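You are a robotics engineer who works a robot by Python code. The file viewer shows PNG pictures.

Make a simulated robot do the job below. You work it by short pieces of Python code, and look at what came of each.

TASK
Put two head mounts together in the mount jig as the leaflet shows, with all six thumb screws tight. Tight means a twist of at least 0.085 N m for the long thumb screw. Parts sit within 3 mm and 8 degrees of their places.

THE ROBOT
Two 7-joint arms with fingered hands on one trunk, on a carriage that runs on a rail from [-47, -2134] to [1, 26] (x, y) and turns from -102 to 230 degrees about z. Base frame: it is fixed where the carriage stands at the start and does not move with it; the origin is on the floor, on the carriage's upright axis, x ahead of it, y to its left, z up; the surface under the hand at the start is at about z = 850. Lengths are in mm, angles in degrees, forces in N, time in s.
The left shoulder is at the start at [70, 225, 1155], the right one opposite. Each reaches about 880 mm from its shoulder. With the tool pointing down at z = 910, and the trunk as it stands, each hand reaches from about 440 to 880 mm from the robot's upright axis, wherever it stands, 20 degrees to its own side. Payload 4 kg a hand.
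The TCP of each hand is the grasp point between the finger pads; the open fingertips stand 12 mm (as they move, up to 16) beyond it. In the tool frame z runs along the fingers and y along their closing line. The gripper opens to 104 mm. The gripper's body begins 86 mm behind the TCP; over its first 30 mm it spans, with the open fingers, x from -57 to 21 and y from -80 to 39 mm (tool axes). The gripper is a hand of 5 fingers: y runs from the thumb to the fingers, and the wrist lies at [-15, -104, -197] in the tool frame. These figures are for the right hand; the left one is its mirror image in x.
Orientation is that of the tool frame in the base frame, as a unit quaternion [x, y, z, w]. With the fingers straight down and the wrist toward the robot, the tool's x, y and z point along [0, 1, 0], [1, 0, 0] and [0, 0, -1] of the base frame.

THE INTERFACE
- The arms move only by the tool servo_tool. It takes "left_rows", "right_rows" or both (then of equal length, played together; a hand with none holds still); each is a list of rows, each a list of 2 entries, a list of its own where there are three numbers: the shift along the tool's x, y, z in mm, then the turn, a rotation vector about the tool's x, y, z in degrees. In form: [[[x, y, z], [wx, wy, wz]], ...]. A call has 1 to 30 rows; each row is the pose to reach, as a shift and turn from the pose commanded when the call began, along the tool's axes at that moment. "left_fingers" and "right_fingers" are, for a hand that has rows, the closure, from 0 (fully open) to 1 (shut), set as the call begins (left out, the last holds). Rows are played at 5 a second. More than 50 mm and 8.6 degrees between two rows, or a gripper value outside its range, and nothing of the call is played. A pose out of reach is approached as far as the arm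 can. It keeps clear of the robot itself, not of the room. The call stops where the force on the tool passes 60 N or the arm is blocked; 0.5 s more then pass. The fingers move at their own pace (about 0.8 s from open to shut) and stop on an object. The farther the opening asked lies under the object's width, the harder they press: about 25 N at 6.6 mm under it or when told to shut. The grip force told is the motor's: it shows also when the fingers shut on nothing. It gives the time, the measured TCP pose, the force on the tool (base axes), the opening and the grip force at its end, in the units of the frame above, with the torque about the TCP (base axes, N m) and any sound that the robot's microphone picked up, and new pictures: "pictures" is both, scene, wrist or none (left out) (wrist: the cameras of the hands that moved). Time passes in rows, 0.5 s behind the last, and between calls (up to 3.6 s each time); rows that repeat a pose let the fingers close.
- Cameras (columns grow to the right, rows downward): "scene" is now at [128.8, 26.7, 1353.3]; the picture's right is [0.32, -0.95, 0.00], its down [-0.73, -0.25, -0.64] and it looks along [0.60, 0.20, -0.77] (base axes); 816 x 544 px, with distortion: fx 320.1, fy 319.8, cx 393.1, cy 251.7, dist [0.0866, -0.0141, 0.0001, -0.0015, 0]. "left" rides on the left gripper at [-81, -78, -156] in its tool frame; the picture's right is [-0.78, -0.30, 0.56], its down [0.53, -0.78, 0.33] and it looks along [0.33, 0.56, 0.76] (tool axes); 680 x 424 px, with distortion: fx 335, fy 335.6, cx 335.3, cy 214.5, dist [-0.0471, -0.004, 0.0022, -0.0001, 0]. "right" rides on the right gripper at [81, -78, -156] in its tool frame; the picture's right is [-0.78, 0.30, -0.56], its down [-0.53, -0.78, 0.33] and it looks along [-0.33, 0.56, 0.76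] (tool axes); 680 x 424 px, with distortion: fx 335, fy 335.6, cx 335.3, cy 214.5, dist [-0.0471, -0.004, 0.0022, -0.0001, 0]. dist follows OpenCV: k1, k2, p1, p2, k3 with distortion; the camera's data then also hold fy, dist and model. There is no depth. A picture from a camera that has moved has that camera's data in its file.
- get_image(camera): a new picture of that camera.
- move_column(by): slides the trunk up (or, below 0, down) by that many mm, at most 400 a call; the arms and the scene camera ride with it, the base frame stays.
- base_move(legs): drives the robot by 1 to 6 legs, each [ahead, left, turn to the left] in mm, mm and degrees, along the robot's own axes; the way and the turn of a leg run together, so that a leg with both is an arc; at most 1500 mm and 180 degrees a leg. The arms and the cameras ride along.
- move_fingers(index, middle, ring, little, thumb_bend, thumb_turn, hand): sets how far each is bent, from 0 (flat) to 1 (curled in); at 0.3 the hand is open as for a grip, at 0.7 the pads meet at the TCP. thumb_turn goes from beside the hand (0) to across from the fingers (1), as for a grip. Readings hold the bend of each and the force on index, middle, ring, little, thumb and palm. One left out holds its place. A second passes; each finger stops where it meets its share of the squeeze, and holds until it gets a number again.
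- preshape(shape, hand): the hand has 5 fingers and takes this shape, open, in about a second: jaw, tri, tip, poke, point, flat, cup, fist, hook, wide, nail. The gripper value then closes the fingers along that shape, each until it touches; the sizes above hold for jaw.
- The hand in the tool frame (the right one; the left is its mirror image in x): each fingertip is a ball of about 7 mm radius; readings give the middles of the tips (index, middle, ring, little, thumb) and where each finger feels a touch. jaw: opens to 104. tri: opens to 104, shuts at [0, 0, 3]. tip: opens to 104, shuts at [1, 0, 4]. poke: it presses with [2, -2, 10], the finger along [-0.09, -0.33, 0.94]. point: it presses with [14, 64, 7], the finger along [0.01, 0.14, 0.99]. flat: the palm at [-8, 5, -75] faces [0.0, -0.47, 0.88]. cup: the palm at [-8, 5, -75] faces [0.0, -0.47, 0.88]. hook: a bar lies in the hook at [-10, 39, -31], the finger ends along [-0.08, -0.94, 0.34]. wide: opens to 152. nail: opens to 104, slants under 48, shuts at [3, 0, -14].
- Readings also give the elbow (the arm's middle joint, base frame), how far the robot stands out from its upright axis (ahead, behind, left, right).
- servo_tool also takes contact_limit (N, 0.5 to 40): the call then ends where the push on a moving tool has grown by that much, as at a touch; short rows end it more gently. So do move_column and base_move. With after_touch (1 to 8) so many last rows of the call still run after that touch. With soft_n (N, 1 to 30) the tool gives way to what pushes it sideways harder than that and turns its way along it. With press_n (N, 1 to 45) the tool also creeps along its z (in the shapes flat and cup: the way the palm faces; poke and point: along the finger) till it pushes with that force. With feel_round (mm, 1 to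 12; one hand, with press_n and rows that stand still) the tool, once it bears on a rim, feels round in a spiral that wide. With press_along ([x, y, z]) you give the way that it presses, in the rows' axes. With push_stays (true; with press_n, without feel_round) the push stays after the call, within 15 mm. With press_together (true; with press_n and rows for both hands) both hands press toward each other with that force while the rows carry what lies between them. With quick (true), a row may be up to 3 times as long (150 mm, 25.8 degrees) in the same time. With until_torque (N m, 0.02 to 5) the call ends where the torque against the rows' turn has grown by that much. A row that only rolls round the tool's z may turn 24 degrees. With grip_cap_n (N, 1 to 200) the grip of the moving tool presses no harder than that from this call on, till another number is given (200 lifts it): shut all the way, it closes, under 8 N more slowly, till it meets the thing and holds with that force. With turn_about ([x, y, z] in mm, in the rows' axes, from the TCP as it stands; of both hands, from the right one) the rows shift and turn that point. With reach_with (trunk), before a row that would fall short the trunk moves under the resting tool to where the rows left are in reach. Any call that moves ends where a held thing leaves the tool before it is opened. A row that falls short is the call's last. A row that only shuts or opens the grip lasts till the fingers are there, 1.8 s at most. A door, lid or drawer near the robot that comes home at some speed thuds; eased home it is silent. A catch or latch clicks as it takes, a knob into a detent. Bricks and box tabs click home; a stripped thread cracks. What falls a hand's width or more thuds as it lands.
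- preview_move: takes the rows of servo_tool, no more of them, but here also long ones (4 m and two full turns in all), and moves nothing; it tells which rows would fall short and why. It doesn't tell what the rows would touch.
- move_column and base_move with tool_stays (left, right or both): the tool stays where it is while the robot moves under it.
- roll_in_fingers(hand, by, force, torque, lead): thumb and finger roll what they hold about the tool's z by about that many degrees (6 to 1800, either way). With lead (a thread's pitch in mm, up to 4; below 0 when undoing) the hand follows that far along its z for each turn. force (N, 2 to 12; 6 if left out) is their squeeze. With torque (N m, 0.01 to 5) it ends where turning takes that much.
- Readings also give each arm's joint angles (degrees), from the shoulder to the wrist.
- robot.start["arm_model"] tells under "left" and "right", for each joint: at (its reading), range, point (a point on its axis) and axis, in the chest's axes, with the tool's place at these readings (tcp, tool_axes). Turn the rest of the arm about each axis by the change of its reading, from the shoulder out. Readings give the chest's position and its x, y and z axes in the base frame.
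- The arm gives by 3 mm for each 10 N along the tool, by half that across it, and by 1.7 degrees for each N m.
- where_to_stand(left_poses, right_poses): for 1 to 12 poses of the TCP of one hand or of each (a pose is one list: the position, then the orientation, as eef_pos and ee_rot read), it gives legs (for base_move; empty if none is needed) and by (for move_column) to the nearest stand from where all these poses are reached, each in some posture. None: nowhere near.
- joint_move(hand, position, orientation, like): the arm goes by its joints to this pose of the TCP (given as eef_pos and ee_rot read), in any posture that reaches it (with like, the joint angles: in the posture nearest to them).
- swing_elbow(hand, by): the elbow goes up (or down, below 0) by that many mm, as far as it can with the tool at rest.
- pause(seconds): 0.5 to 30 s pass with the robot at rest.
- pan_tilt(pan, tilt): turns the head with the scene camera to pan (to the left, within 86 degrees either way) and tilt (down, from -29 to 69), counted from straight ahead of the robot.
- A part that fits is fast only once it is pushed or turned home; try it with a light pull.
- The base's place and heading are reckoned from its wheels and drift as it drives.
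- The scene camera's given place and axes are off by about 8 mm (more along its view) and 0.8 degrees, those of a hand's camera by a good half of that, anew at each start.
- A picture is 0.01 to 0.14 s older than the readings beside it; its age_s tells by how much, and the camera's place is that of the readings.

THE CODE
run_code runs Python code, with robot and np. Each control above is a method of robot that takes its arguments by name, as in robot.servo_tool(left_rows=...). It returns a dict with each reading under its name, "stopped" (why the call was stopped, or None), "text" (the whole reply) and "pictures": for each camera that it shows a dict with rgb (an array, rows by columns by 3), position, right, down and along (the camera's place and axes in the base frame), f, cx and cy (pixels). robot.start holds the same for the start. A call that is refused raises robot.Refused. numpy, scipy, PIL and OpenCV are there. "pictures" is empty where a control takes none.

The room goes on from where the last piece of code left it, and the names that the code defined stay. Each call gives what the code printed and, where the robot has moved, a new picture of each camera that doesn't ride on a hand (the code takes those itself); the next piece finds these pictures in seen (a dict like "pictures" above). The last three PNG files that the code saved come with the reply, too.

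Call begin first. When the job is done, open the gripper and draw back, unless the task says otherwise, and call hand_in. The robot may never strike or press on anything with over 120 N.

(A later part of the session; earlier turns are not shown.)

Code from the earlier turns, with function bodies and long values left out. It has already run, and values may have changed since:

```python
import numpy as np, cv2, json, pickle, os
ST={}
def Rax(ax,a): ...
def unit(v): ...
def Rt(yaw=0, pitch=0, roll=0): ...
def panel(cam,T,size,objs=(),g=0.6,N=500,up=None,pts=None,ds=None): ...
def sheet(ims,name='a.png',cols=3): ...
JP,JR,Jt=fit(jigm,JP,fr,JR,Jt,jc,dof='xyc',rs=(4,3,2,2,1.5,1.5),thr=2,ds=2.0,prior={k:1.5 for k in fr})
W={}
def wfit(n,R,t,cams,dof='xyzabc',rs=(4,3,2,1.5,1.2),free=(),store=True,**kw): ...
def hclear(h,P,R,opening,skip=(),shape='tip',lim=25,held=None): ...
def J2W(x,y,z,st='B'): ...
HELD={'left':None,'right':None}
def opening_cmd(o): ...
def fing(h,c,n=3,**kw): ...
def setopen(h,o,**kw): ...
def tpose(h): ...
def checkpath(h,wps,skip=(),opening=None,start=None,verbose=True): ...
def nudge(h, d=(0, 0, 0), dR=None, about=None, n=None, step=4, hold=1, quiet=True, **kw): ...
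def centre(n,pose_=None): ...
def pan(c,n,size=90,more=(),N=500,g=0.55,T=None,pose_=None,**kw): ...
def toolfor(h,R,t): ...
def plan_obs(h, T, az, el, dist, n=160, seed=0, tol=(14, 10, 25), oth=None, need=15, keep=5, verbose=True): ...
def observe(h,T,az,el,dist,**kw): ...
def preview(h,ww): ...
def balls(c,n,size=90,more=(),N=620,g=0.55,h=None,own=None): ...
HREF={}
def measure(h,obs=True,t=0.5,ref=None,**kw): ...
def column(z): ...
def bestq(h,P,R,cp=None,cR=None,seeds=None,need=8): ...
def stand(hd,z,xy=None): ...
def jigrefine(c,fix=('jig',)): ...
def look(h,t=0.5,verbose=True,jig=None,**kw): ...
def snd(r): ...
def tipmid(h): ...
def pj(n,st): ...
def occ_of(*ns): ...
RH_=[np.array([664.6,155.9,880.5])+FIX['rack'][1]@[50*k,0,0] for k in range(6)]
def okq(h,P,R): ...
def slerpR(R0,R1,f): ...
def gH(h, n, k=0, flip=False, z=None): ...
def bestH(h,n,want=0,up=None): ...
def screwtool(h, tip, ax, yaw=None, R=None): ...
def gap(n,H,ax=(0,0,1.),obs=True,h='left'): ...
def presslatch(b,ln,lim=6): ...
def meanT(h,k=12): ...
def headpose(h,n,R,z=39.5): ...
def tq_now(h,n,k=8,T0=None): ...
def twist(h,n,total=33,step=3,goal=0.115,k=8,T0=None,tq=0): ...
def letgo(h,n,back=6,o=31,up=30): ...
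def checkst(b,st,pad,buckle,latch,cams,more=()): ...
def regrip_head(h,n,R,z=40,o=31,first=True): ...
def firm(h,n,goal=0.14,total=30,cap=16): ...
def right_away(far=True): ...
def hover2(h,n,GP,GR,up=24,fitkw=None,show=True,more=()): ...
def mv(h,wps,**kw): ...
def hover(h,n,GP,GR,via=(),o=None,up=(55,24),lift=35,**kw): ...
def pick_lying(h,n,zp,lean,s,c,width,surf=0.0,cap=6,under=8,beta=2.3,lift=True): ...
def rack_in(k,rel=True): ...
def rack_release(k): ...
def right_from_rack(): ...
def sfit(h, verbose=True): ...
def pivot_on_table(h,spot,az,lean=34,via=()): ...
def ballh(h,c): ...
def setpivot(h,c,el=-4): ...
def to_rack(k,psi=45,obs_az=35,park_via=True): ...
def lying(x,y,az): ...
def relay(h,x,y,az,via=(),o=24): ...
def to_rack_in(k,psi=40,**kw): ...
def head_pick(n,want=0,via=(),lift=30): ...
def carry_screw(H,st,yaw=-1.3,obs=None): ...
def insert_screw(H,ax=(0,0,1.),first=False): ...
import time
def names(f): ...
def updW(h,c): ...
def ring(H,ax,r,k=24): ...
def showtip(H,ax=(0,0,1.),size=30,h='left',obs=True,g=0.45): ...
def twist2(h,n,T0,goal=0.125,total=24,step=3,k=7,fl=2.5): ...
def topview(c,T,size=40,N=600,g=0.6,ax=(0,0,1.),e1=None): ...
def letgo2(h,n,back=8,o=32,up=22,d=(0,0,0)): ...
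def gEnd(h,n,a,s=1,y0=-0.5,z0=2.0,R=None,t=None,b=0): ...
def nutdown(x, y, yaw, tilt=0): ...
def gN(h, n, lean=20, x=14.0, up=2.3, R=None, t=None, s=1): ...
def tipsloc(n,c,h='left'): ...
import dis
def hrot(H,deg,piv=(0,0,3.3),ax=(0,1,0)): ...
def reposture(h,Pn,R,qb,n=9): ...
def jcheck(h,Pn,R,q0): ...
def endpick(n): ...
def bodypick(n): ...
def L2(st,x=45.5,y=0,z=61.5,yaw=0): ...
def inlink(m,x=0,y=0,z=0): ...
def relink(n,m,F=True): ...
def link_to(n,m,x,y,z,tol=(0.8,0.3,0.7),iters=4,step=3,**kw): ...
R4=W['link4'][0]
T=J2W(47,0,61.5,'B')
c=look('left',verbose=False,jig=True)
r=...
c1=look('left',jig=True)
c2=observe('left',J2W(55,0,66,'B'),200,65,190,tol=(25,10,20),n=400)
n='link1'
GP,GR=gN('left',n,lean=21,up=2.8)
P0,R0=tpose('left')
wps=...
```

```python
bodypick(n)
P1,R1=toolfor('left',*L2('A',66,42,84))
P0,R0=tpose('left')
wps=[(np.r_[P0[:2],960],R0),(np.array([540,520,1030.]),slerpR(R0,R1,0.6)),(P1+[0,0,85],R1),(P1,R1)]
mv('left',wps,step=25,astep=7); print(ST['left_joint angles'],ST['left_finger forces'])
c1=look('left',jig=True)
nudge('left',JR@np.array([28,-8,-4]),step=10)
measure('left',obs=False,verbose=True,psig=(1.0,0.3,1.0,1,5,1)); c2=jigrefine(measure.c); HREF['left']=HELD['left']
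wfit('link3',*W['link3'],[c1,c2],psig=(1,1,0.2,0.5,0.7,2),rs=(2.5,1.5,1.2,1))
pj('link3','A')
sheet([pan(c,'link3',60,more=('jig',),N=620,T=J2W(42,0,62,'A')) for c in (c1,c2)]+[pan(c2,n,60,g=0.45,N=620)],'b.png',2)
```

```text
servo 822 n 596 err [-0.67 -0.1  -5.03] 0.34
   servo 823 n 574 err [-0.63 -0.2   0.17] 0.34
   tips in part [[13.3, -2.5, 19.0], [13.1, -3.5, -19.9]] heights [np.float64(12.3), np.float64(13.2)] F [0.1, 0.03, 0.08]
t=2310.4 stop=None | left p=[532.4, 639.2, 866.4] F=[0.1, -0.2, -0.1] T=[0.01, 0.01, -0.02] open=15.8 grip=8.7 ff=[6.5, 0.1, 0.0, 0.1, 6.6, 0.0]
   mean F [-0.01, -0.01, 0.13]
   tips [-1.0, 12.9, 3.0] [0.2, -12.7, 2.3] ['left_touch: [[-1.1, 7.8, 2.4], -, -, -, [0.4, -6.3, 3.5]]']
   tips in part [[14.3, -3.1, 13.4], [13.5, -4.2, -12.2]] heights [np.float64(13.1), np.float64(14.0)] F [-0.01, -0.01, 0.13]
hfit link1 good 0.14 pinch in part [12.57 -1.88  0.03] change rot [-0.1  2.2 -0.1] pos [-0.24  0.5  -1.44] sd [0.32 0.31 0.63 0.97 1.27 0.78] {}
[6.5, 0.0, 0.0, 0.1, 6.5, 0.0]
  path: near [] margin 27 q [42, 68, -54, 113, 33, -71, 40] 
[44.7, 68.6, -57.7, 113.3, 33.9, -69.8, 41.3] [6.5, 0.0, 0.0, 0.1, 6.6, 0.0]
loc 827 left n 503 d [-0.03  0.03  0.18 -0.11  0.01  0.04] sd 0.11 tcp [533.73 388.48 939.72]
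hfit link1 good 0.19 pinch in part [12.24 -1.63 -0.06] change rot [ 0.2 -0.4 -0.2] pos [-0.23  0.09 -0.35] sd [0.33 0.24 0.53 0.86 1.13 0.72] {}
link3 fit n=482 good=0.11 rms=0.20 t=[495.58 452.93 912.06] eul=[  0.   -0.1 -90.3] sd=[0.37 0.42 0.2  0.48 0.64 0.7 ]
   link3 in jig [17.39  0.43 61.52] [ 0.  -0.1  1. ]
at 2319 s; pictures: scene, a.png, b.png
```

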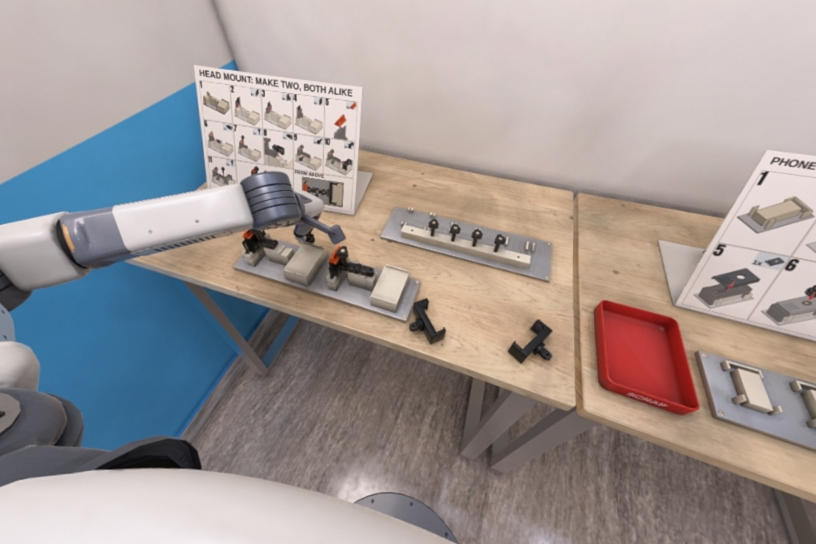

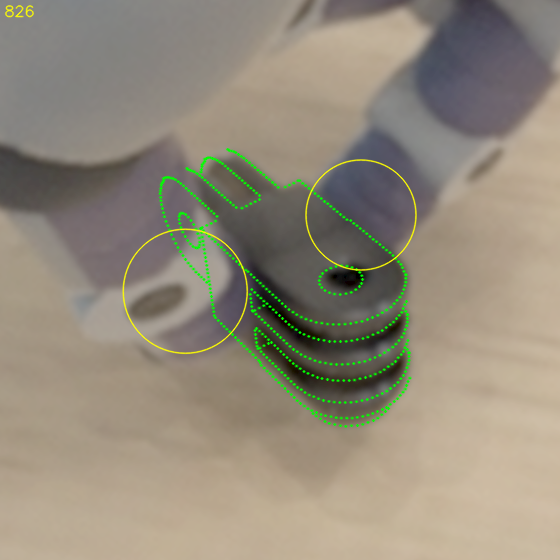

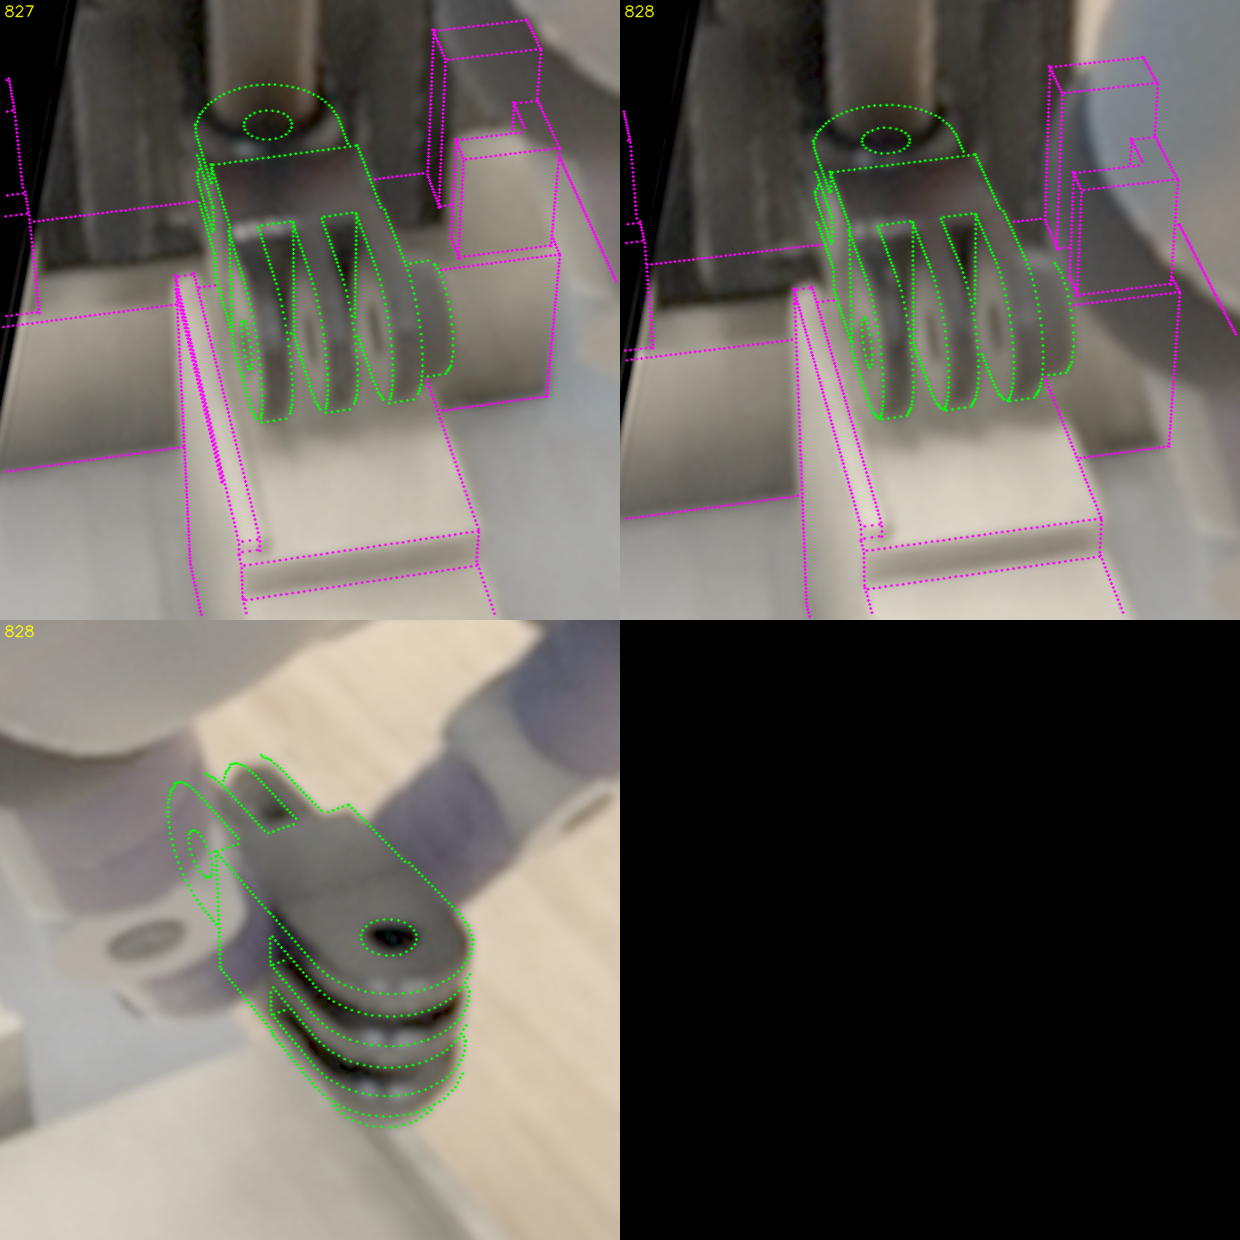

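```python
def pinch_in(h='left'):
    n,Rh,th=HELD[h]; return Rh.T@(np.array(tipmid(h))-th)
def rayfix(h,c,axis,val):
    n,Rh,th=HELD[h]
    cam=c['tR'].T@(c['position']-c['tp']); ce=c['tR'].T@(centre(n,(c['tR']@Rh,c['tp']+c['tR']@th))-c['tp'])
    u=unit(ce-cam); p=pinch_in(h); s=(p[axis]-val)/(Rh.T@u)[axis]
    HELD[h]=(n,Rh,th+u*s); HREF[h]=HELD[h]; print('   ray shift',round(s,2),'pinch',pinch_in(h).round(2))
print(pinch_in())
rayfix('left',c2,1,-3.5)
nudge('left',(0,0,6),step=8)
P1,R1=toolfor('left',*inlink('link3',22,0,10))
mv('left',[(P1,R1)],step=8,need=2)
link_to(n,'link3',17,0,3.3,contact_limit=2,iters=3)
c=measure.c
sheet([pan(c,n,60,more=('link3',),N=620,T=J2W(60,0,64,'A')),panel(c,J2W(60,0,64,'A'),60,g=0.45,N=620)],'a.png',2)
```

```text
[12.831 -2.107  0.04 ]
   ray shift 2.13 pinch [14.22 -3.5  -0.78]
  path: near [(9.2, 'held', 'jig'), (9.2, 'held', 'link3')] margin 23 q [43, 74, -61, 121, 30, -69, 49] 
   rel link [20.85  2.61 11.84] rot [-0.1  0.2  0.1] F [-0.3  0.  -0.2]
   rel link [17.8   0.42  2.69] rot [-0.1  0.2  0.1] F [ 0.2  0.3 -0.2]
   rel link [17.16 -0.91  3.59] rot [-0.1  0.2  0.1] F [ 0.1 -0.2 -0. ]
   rel link [16.77  0.14  3.61] rot [-0.1  0.2  0.1] F [-0.3  0.2 -0.4]
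at 2326 s; pictures: scene, a.png
```

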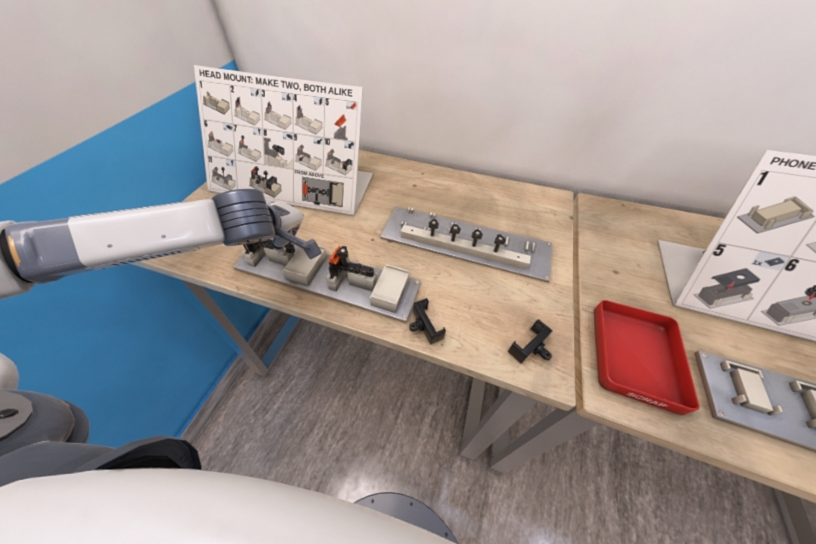

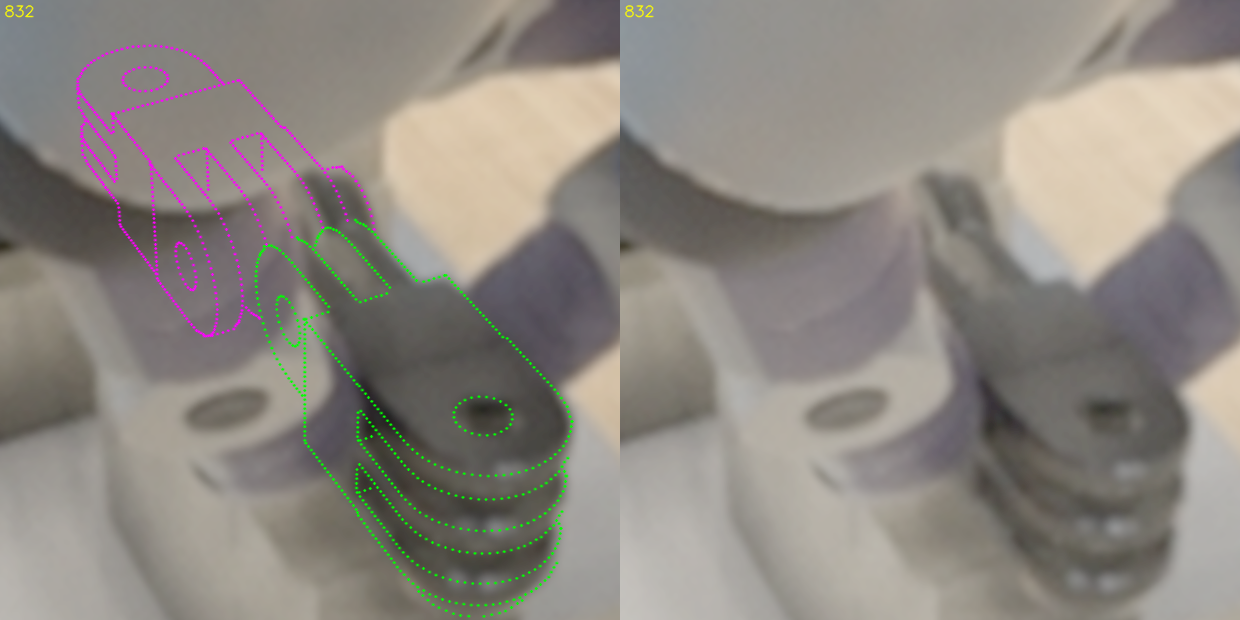

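```python
m='link3'; R4=W[m][0]
r=nudge('left',R4@np.array([-7,0,0]),step=0.7,contact_limit=1.5,hold=0); snd(r)
c=look('left',verbose=False,jig=True); updW('left',c); d,e=relink(n,m)
if not r['stopped']:
    r=nudge('left',R4@np.array([1.0-d[0],-d[1]*0.7,2.8-d[2]]),step=0.8,contact_limit=2,hold=0); snd(r)
    c=look('left',verbose=False,jig=True); updW('left',c); d,e=relink(n,m)
if not r['stopped']:
    r=nudge('left',R4@np.array([0.0-d[0],-d[1]*0.7,-d[2]-0.8]),step=0.6,contact_limit=1.5,hold=0); snd(r)
    c=look('left',verbose=False,jig=True); updW('left',c); d,e=relink(n,m)
sheet([pan(c,n,60,more=(m,),N=620,T=J2W(56,0,62,'A')),panel(c,J2W(56,0,62,'A'),60,g=0.45,N=620)],'a.png',2)
```

```text
rel link [10.03 -0.31  3.83] rot [-0.1  0.2  0.1] F [ 0.  -0.3 -0.2]
   rel link [ 1.09 -1.09  2.14] rot [-0.1  0.2  0.1] F [ 0.1  0.1 -0.2]
t=2334.6 stop=stopped in row 6 (left hand): the force on the tool changed by as much as was asked | left p=[495.0, 409.4, 918.3] F=[-0.5, 1.4, -0.5] T=[-0.03, -0.02, 0.01] open=15.3 grip=8.7 ff=[7.1, 0.0, 0.0, 0.1, 7.2, 0.1]
   rel link [0.4  0.35 0.37] rot [-0.1  0.2  0.1] F [ 0.1 -0.1  0.4]
at 2335 s; pictures: scene, a.png
```

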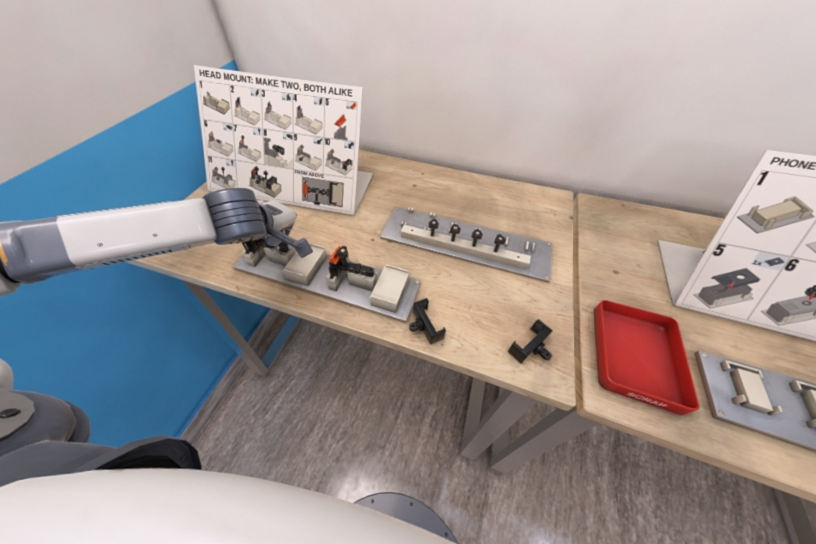

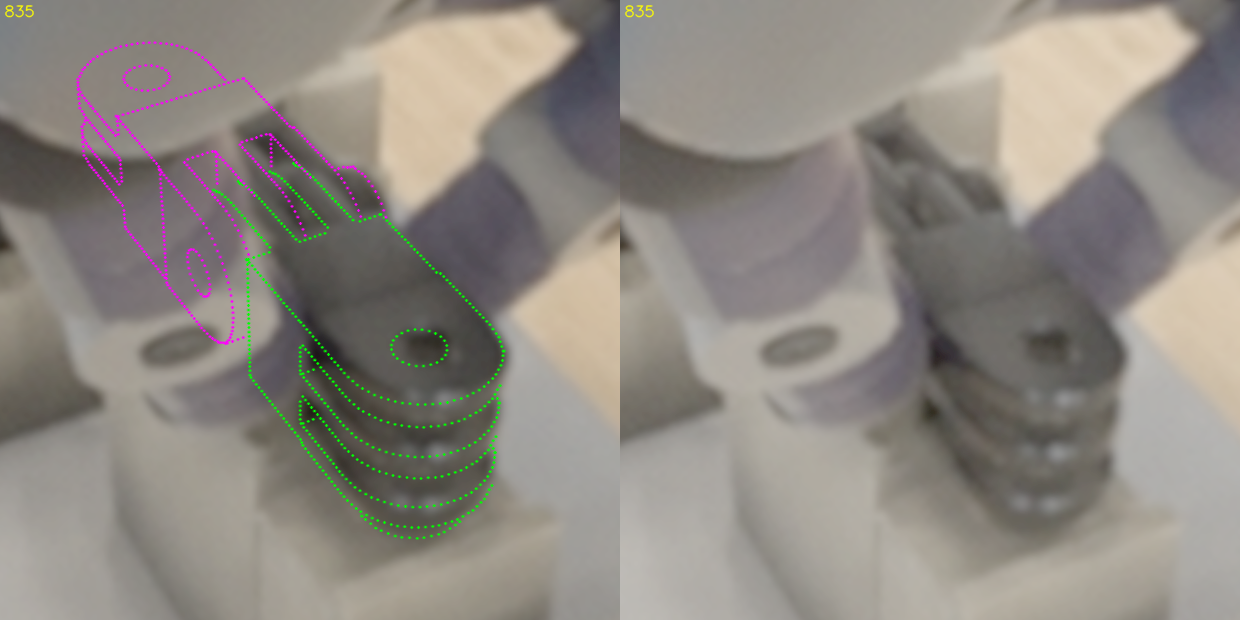

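```python
for o in (16,19,24):
    r=fing('left',opening_cmd(o),3); snd(r)
HELD['left']=None
nudge('left',(0,0,25),step=5)
setopen('left',50)
nudge('left',JR@np.array([10,0,15]),step=8)
c1=look('left',jig=True)
c2=observe('left',J2W(55,0,66,'A'),200,70,190,tol=(25,10,20),n=400)
print(c2['position'],c2['nloc'])
W[n]=inlink(m)
wfit(n,*W[n],[c1,c2],psig=(1,1,0.2,0.5,0.7,2),rs=(2.5,1.5,1.2,1),occ=occ_of(m))
wfit(m,*W[m],[c1,c2],psig=(1,1,0.2,0.5,0.7,2),rs=(2.5,1.5,1.2,1),occ=occ_of(n))
pj(m,'A');pj(n,'A');relink(n,m)
sheet([pan(c,n,60,more=(m,),N=620,T=J2W(55,0,62,'A')) for c in (c1,c2)]+[panel(c,J2W(55,0,62,'A'),60,g=0.45,N=620) for c in (c1,c2)],'a.png',2)
```

```text
loc 836 left n 515 d [-0.45  0.68  0.17  0.04  0.04 -0.04] sd 0.11 tcp [495.44 399.95 959.08]
  obs 1.1 [513. 517. 918.] [62, 60, -65, 63, 78, -86, -13] 29 ((204, 76, 176), array([509., 164.]), 706) of 160
  obs 1.39 [562. 497. 907.] [67, 50, -66, 50, 79, -86, -35] 29 ((187, 71, 175), array([541., 197.]), 702) of 160
  path: near [] margin 20 q [66, 61, -72, 63, 82, -84, -12] 
loc 837 left n 422 d [0.72 1.   0.91 0.07 0.01 0.03] sd 0.09 tcp [513.22 517.78 917.79]
[ 531.747  433.116 1087.17 ] 422
link1 fit n=332 good=0.15 rms=0.18 t=[495.92 424.98 912.12] eul=[-89.9  -0.1 -88.2] sd=[0.29 0.15 0.17 0.45 0.61 0.73]
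link3 fit n=373 good=0.08 rms=0.23 t=[495.32 452.3  912.09] eul=[  0.1  -0.2 -89.5] sd=[0.35 0.35 0.18 0.44 0.67 0.76]
   link3 in jig [18.03  0.18 61.55] [ 0.1 -0.2  1.8]
   link1 in jig [45.33  1.39 61.58] [-89.9  -2.5   2.3]
   rel link [-0.36  0.37 -0.05] rot [-0.   0.1  1.3] F [0.1 0.1 0.3]
at 2346 s; pictures: scene, a.png
```

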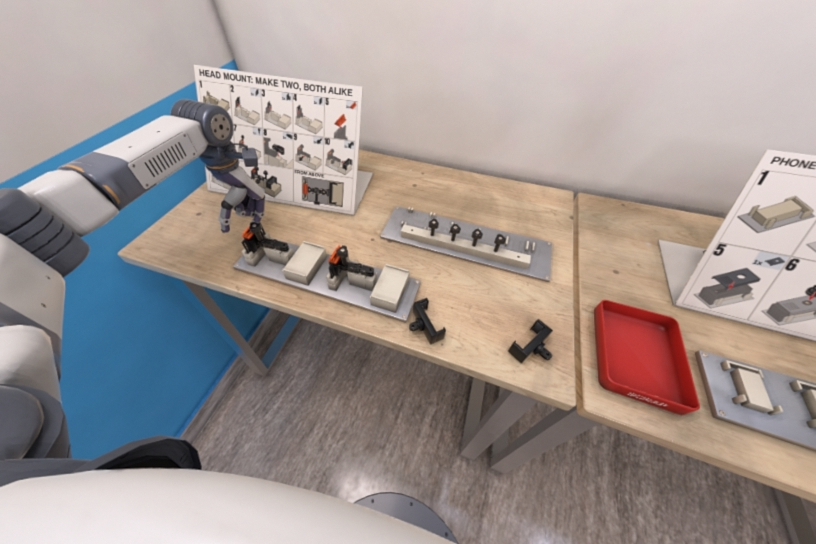

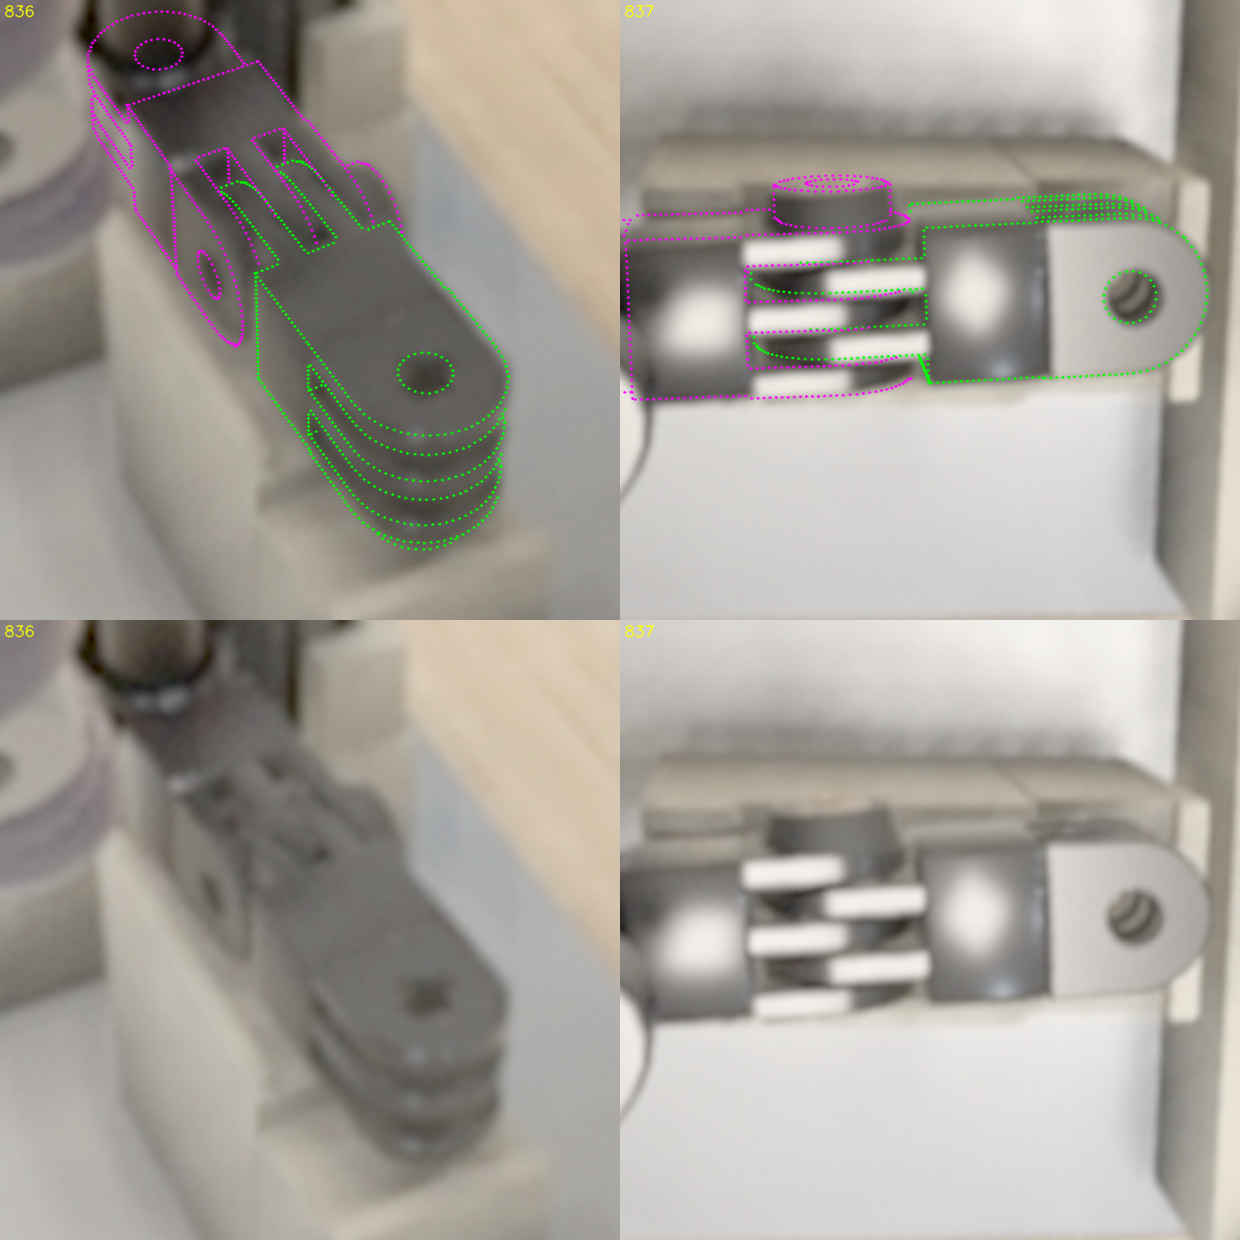

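```python
def HH(m):
    R,t=W[m]; return t+R@np.array([27.69,-7.76,0]),-R[:,1]
def Rhz(ax,roll):
    # tool z along -ax; roll 0: thumb on top (tool y down)
    z=-unit(ax); y=np.array([0,0,-1.]); y=unit(y-z*(y@z)); R=np.c_[np.cross(y,z),y,z]
    return Rax(z,roll)@R
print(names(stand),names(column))
t0=time.time()
for st,m in (('A','link3'),('B','link4')):
    H,ax=HH(m)
    for h in ('left','right'):
        for z in (1250,1340,1430):
            out=[]
            for roll in range(-90,91,30):
                R=Rhz(ax,roll); P=H+ax*(62)
                b=bestq(h,P,R,cp=np.array([0,0,z*1.0]),cR=np.eye(3))
                out.append((roll,b[0][0] if b else None))
            print(st,h,z,out)
print(time.time()-t0)
```

```text
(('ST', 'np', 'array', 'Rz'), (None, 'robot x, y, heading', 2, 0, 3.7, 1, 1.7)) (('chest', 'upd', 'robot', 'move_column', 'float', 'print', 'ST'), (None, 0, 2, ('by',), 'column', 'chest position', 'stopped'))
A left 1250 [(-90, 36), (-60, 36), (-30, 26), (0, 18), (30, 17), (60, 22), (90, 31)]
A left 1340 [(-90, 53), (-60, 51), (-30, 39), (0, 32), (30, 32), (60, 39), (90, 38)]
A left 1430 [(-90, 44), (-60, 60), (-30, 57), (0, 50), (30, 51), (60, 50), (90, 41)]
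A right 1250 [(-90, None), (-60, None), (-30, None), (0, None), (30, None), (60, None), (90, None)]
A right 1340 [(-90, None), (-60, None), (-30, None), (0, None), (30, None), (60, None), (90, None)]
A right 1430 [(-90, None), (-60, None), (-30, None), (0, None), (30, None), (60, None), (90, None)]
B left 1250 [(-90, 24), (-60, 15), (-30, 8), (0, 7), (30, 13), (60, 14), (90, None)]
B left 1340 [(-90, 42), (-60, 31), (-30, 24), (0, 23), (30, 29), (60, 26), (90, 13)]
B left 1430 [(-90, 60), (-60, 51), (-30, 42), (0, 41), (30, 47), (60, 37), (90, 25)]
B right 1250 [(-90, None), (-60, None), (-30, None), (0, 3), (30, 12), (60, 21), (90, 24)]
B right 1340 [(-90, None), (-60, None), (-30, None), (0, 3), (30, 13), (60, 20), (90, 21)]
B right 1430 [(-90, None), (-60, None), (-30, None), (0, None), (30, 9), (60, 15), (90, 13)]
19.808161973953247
at 2346 s; pictures: none, as the robot has not moved
```

```python
nudge('left',(0,0,40),step=15)
column(1410)
print(tpose('left')[0],tpose('right')[0],ST['left_joint angles'])
for s in ('screw6','screw3','screw4','screw5'):
    print(s,W[s][1].round(1),W[s][0][:,2].round(3), bestH('left',s))
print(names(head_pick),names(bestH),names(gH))
```

```text
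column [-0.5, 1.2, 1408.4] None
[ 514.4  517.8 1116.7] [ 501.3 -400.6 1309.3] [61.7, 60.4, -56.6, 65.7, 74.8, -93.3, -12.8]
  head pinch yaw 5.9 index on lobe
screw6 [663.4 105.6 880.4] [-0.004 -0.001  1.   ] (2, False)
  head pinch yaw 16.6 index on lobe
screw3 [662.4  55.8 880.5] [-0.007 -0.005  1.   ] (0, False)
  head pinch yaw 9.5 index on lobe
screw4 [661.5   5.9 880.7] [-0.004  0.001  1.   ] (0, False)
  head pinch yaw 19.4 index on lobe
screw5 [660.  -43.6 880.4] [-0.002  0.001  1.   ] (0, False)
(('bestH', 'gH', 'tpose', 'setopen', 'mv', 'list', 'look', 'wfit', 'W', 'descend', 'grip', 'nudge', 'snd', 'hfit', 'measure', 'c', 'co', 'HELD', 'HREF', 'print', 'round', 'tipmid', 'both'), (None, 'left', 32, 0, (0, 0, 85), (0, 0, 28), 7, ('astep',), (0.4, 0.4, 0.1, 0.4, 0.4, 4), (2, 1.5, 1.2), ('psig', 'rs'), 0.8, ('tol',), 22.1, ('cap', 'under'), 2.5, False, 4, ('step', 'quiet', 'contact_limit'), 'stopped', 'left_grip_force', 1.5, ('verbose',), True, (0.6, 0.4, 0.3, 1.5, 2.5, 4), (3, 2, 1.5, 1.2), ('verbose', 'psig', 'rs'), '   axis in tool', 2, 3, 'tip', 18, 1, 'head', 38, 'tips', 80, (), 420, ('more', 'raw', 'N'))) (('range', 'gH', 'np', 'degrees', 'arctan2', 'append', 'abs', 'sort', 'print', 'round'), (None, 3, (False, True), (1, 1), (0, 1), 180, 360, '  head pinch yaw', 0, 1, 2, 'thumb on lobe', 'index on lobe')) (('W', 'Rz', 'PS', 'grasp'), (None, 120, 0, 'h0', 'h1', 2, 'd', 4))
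at 2349 s; pictures: scene
```

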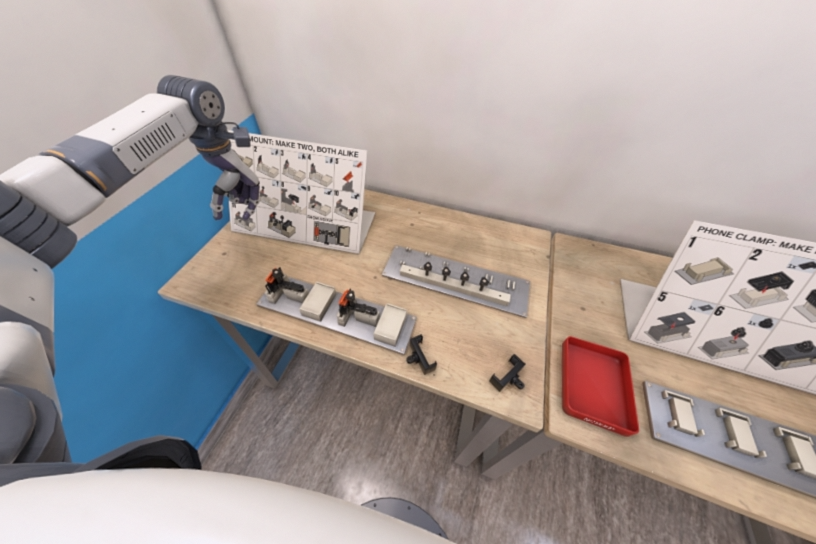

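```python
n='screw6'
for s in ('screw6','screw3','screw4','screw5'):
    k,f=bestH('left',s); print(s,okq('left',*gH('left',s,k,f)))
head_pick(n,want=0,via=[(np.array([540,330,1100.]),Rt(0)),(np.array([640,140,1050.]),Rt(5))])
```

```text
head pinch yaw 5.9 index on lobe
screw6 (42, [64, 19, -98, 64, 32, -50, 80])
  head pinch yaw 16.6 index on lobe
screw3 (33, [63, 10, -96, 58, 30, -60, 89])
  head pinch yaw 9.5 index on lobe
screw4 (27, [62, 4, -97, 53, 31, -56, 84])
  head pinch yaw 19.4 index on lobe
screw5 (14, [53, -9, -72, 38, 11, -64, 80])
  head pinch yaw 5.9 index on lobe
  path: near [] margin 21 q [51, 20, -71, 69, 22, -60, 63] 
loc 838 left n 888 d [-0.96 -0.33 -0.06 -0.12 -0.03 -0.03] sd 0.07 tcp [664.86 106.99 953.89]
screw6 fit n=116 good=0.36 rms=0.15 t=[663.5  105.62 880.44] eul=[ -0.1  -0.  124.8] sd=[0.18 0.21 0.1  0.31 0.31 1.89]
   servo 839 n 749 err [ 1.56  1.53 -1.3 ] 0.26
   servo 840 n 744 err [-0.32  0.94 -0.46] 0.29
   servo 841 n 734 err [-0.38 -0.4  -0.22] 0.45
t=2363.2 stop=None | left p=[665.9, 106.9, 922.0] F=[-0.5, 0.8, -0.5] T=[-0.06, -0.01, 0.01] open=19.6 grip=2.9 ff=[2.5, 0.0, 0.0, 0.0, 2.6, 0.1]
   mean F [0.07, 0.12, -0.03]
   tips [0.8, 16.3, 3.6] [0.6, -17.9, 2.7] ['left_touch: [[-1.1, 10.9, 3.4], -, -, -, [0.2, -11.4, 3.0]]']
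t=2366.1 stop=None | left p=[664.4, 107.8, 949.4] F=[-1.1, -0.5, -0.2] T=[0.01, 0.03, 0.01] open=19.8 grip=2.9 ff=[2.6, 0.0, 0.0, 0.1, 2.7, 0.1]
hfit screw6 good 0.25 pinch in part [-0.38 -2.37 38.5 ] change rot [-0.2  0.   1.2] pos [ 0.07 -0.03  0.02] sd [0.26 0.28 0.28 0.51 0.52 2.36] {}
   axis in tool [-0.004 -0.008 -1.   ] tip [-0.6 -1.8 59.8] head [-0.8 -2.3  3.8] tips [ 0.35 -0.8   3.2 ]
at 2367 s; pictures: scene, a.png
```

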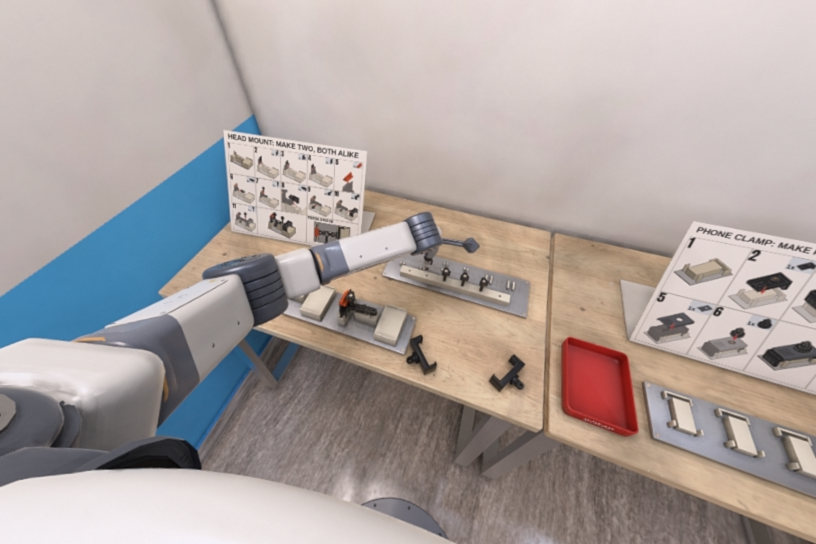

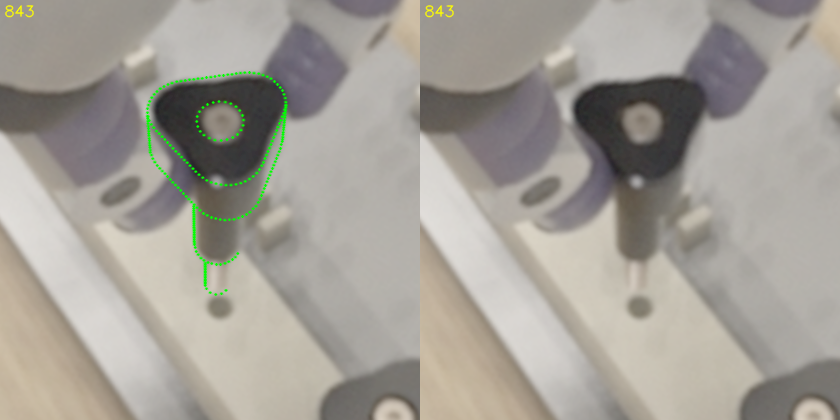

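```python
H,ax=HH('link4'); print(H,ax)
for roll in (-15,0,15,30,45):
    R=Rhz(ax,roll)
    P,R=screwtool('left',H-ax*18,ax,R=R)
    print(roll,P.round(0),okq('left',P,R),hclear('left',P,R,32,skip=(n,),lim=40)[:5])
print([ (i.opname,i.argrepr) for i in dis.get_instructions(carry_screw) if i.argrepr and i.opname in('LOAD_CONST','LOAD_GLOBAL','LOAD_FAST','LOAD_FAST_LOAD_FAST','STORE_FAST')][60:130])
```

```text
[483.399 224.181 912.271] [-0.998 -0.055 -0.002]
-15 [442. 220. 910.] (39, [37, 48, -107, 105, -37, -61, -46]) [(9.1, 'index', 'jig'), (9.1, 'index2', 'jig'), (12.8, 'index2', 'table'), (12.8, 'index3', 'table'), (19.9, 'index', 'table')]
0 [442. 221. 910.] (40, [32, 46, -100, 104, -31, -69, -66]) [(8.5, 'index', 'jig'), (8.5, 'index2', 'jig'), (12.2, 'index2', 'table'), (12.2, 'index3', 'table'), (17.3, 'mid', 'table')]
15 [442. 222. 910.] (42, [9, 40, -71, 102, -37, -69, -95]) [(10.0, 'index', 'jig'), (10.0, 'index2', 'jig'), (14.1, 'ring', 'table'), (14.4, 'index2', 'table'), (14.4, 'index3', 'table')]
30 [442. 222. 910.] (46, [-9, 25, -44, 98, -52, -64, -122]) [(10.4, 'ring', 'table'), (11.0, 'little', 'table'), (13.6, 'index', 'jig'), (13.6, 'index2', 'jig'), (16.6, 'mid', 'table')]
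45 [442. 223. 910.] (42, [-6, 23, -48, 93, -58, -73, -128]) [(5.3, 'little', 'table'), (9.5, 'ring', 'table'), (18.5, 'index', 'jig'), (19.1, 'index2', 'jig'), (20.0, 'mid', 'table')]
[('LOAD_GLOBAL', 'move + NULL'), ('LOAD_CONST', "'right'"), ('LOAD_GLOBAL', 'np'), ('LOAD_CONST', '(500, -150, 1080.0)'), ('LOAD_GLOBAL', 'Rt + NULL'), ('LOAD_CONST', '20'), ('LOAD_CONST', '20'), ('LOAD_GLOBAL', 'observe + NULL'), ('LOAD_CONST', "'right'"), ('LOAD_FAST', 'H'), ('LOAD_CONST', '(0, 0, 14)'), ('LOAD_CONST', '50'), ('LOAD_CONST', '18'), ('LOAD_CONST', '215'), ('LOAD_CONST', '(18, 8, 25)'), ('LOAD_FAST_LOAD_FAST', 'PF, PR'), ('LOAD_FAST', 'PF'), ('LOAD_GLOBAL', 'Rz + NULL'), ('LOAD_CONST', '25'), ('LOAD_FAST', 'PR'), ('LOAD_FAST', 'PF'), ('LOAD_GLOBAL', 'Rz + NULL'), ('LOAD_CONST', '-25'), ('LOAD_FAST', 'PR'), ('LOAD_CONST', '500'), ('LOAD_CONST', "('tol', 'oth', 'n')"), ('STORE_FAST', 'co'), ('LOAD_GLOBAL', 'move + NULL'), ('LOAD_CONST', "'right'"), ('LOAD_GLOBAL', 'np'), ('LOAD_CONST', '(500, -100, 1080.0)'), ('LOAD_GLOBAL', 'Rt + NULL'), ('LOAD_CONST', '20'), ('LOAD_CONST', '20'), ('LOAD_GLOBAL', 'np'), ('LOAD_CONST', '(500, 100, 1040.0)'), ('LOAD_GLOBAL', 'Rt + NULL'), ('LOAD_CONST', '40'), ('LOAD_CONST', '25'), ('LOAD_GLOBAL', 'observe + NULL'), ('LOAD_CONST', "'right'"), ('LOAD_FAST', 'H'), ('LOAD_CONST', '(0, 0, 14)'), ('LOAD_CONST', '52'), ('LOAD_CONST', '18'), ('LOAD_CONST', '255'), ('LOAD_CONST', '(20, 10, 35)'), ('LOAD_FAST_LOAD_FAST', 'PF, PR'), ('LOAD_FAST', 'PF'), ('LOAD_GLOBAL', 'Rz + NULL'), ('LOAD_CONST', '25'), ('LOAD_FAST', 'PR'), ('LOAD_FAST', 'PF'), ('LOAD_GLOBAL', 'Rz + NULL'), ('LOAD_CONST', '-25'), ('LOAD_FAST', 'PR'), ('LOAD_CONST', '600'), ('LOAD_CONST', "('tol', 'oth', 'n')"), ('STORE_FAST', 'co'), ('LOAD_GLOBAL', 'measure + NULL'), ('LOAD_CONST', "'left'"),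 ('LOAD_CONST', 'True'), ('LOAD_CONST', "('verbose',)")]
at 2367 s; pictures: none, as the robot has not moved
```

```python
PF,RF=screwtool('left',H-ax*18,ax,R=Rhz(ax,20))
PS_,RS_=screwtool('left',H+ax*25,ax,R=Rhz(ax,20))
P0,R0=tpose('left')
wps=[(np.r_[P0[:2],1010],R0),(np.array([590,200,1070.]),slerpR(R0,RS_,0.25)),(np.array([470,225,1050.]),slerpR(R0,RS_,0.75)),(PS_+[0,0,70],RS_),(PS_,RS_)]
checkpath('left',wps); print(preview('left',wps)[1][:300])
o=plan_obs('right',H+ax*14,92,22,230,tol=(15,10,35),n=500,oth=[(PF,RF),(PS_,RS_),(PF,Rax(ax,20)@RF),(PF,Rax(ax,-20)@RF)])
```

```text
path: near [] margin 1 q [-32, -22, 8, 104, -30, -13, 171] IKFAIL (array([399., 220., 924.]), array([-33., -22.,   7., 107., -29., -15., 171.]))
left hand would fall short: row 8, 9 (row 8: the arm would meet the robot's body; short by 27.0 mm and 12.0 degrees; another posture of the arm reaches the last pose; with reach_with the robot looks for a place from which the rows are in reach)
left fingertips at the last pose, as now bent (base fra
  obs 4.78 [ 448.  167. 1005.] [70, 10, -128, 74, -138, -42, 135] 19 ((79, 12, 251), array([171., 257.]), 56) of 1
at 2367 s; pictures: scene
```

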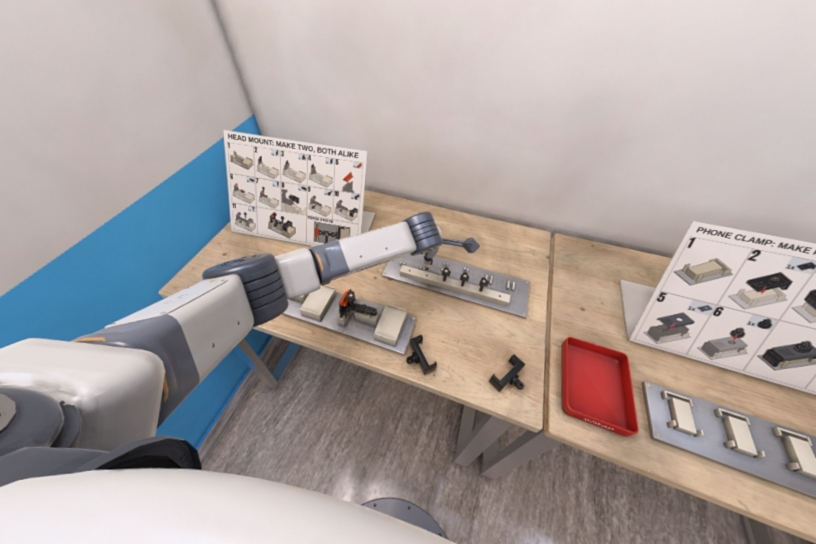

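```python
r=nudge('left',(0,0,-9),step=3)
c=look('left',verbose=False); updW('left',c); tip=W[n][1]-18*W[n][0][:,2]; print(tip, RH_[1])
r=nudge('left',np.r_[np.array([663.5,105.6])-tip[:2],0],n=2)
r=nudge('left',(0,0,-11),step=1,contact_limit=1.5,hold=0); print(r['stopped'])
for cap,o in ((14,13),(20,11)):
    r=fing('left',opening_cmd(o),8,grip_cap_n=cap); snd(r)
    print(cap,ST['left_finger forces'],ST['left_grip_force'],ST['left_opening'],ST['left_mean force'],[ST['left_fingertips'][i] for i in (0,4)])
    if ST['left_finger forces'][0]>5.5: break
c=look('left',verbose=False); updW('left',c)
sheet([balls(c,n,70,N=560)],'a.png',1)
```

```text
[663.939 106.967 882.124] [663.466 105.913 880.5  ]
None
14 [4.7, 0.0, 0.0, 0.0, 4.9, 0.0] 6.2 19.9 [-0.09, -0.22, 0.03] [[0.0, 15.3, 4.8], [-0.6, -17.0, 2.1]]
20 [6.9, 0.0, 0.0, 0.0, 7.4, 0.0] 8.8 17.8 [0.49, -0.02, -0.08] [[-0.9, 14.9, 3.8], [-0.6, -17.0, 2.1]]
at 2376 s; pictures: scene, a.png
```

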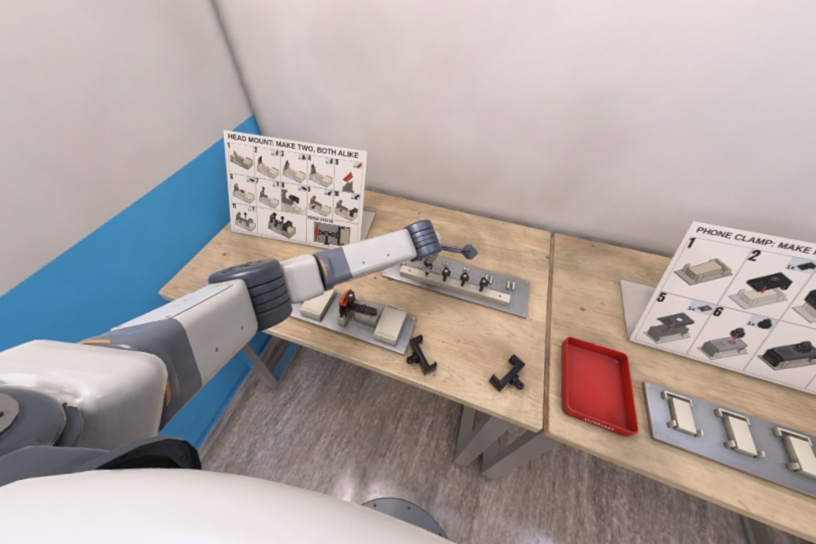

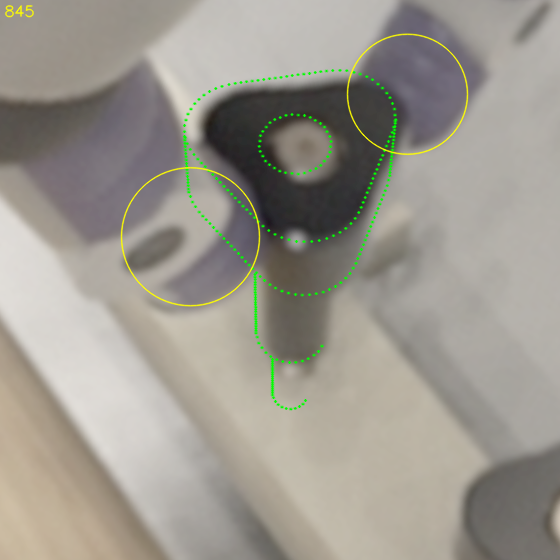

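```python
r=nudge('left',(0,0,26),step=3); snd(r)
measure('left',obs=False,verbose=True,psig=(0.8,0.6,0.3,2,2.5,6)); HREF['left']=HELD['left']; print(HELD['left'],ST['left_finger forces'])
sheet([balls(measure.c,n,70,N=560)],'a.png',1)
def hpath(PS_,RS_,P0,R0,mid=(-70,35,-45)):
    Ra=Rt(mid[0]); Rb=Rhz(np.array([-1,0,0.]),-90); Rb=slerpR(Rt(-90),Rb,0.6)
    return [(np.r_[P0[:2],1020],R0),(np.array([600,230,1060.]),Rt(-40)),(np.array([520,240,1050.]),slerpR(Rt(-80),Rhz(np.array([-1,0,0.]),-70),0.5)),(np.array([430,PS_[1],1020.]),Rhz(np.array([-1,0,0.]),-40)),(PS_+[0,0,50],RS_),(PS_,RS_)]
PS_,RS_=screwtool('left',H+ax*25,ax,R=Rhz(ax,20))
wps=hpath(PS_,RS_,*tpose('left'))
checkpath('left',wps); print(preview('left',wps)[1][:300])
```

```text
hfit screw6 good 0.26 pinch in part [-0.01 -2.91 38.57] change rot [0.5 0.3 0.9] pos [-0.58 -0.3   0.08] sd [0.26 0.28 0.29 0.67 0.74 2.9 ] {}
('screw6', array([[ 0.882, -0.472, -0.009],
       [-0.472, -0.882,  0.001],
       [-0.008,  0.003, -1.   ]]), array([-1.036, -2.627, 41.88 ])) [6.7, 0.1, 0.1, 0.0, 7.4, 0.0]
  path: near [] margin 18 q [1, 39, -68, 105, -43, -74, -99] 
left hand would fall short: row 11, 12, 13 (row 11: the arm would meet the robot's body; short by 0.0 mm and 4.0 degrees; another posture of the arm reaches the last pose; with reach_with the robot looks for a place from which the rows are in reach)
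left fingertips at the last pose, as now bent (bas
at 2378 s; pictures: scene, a.png
```

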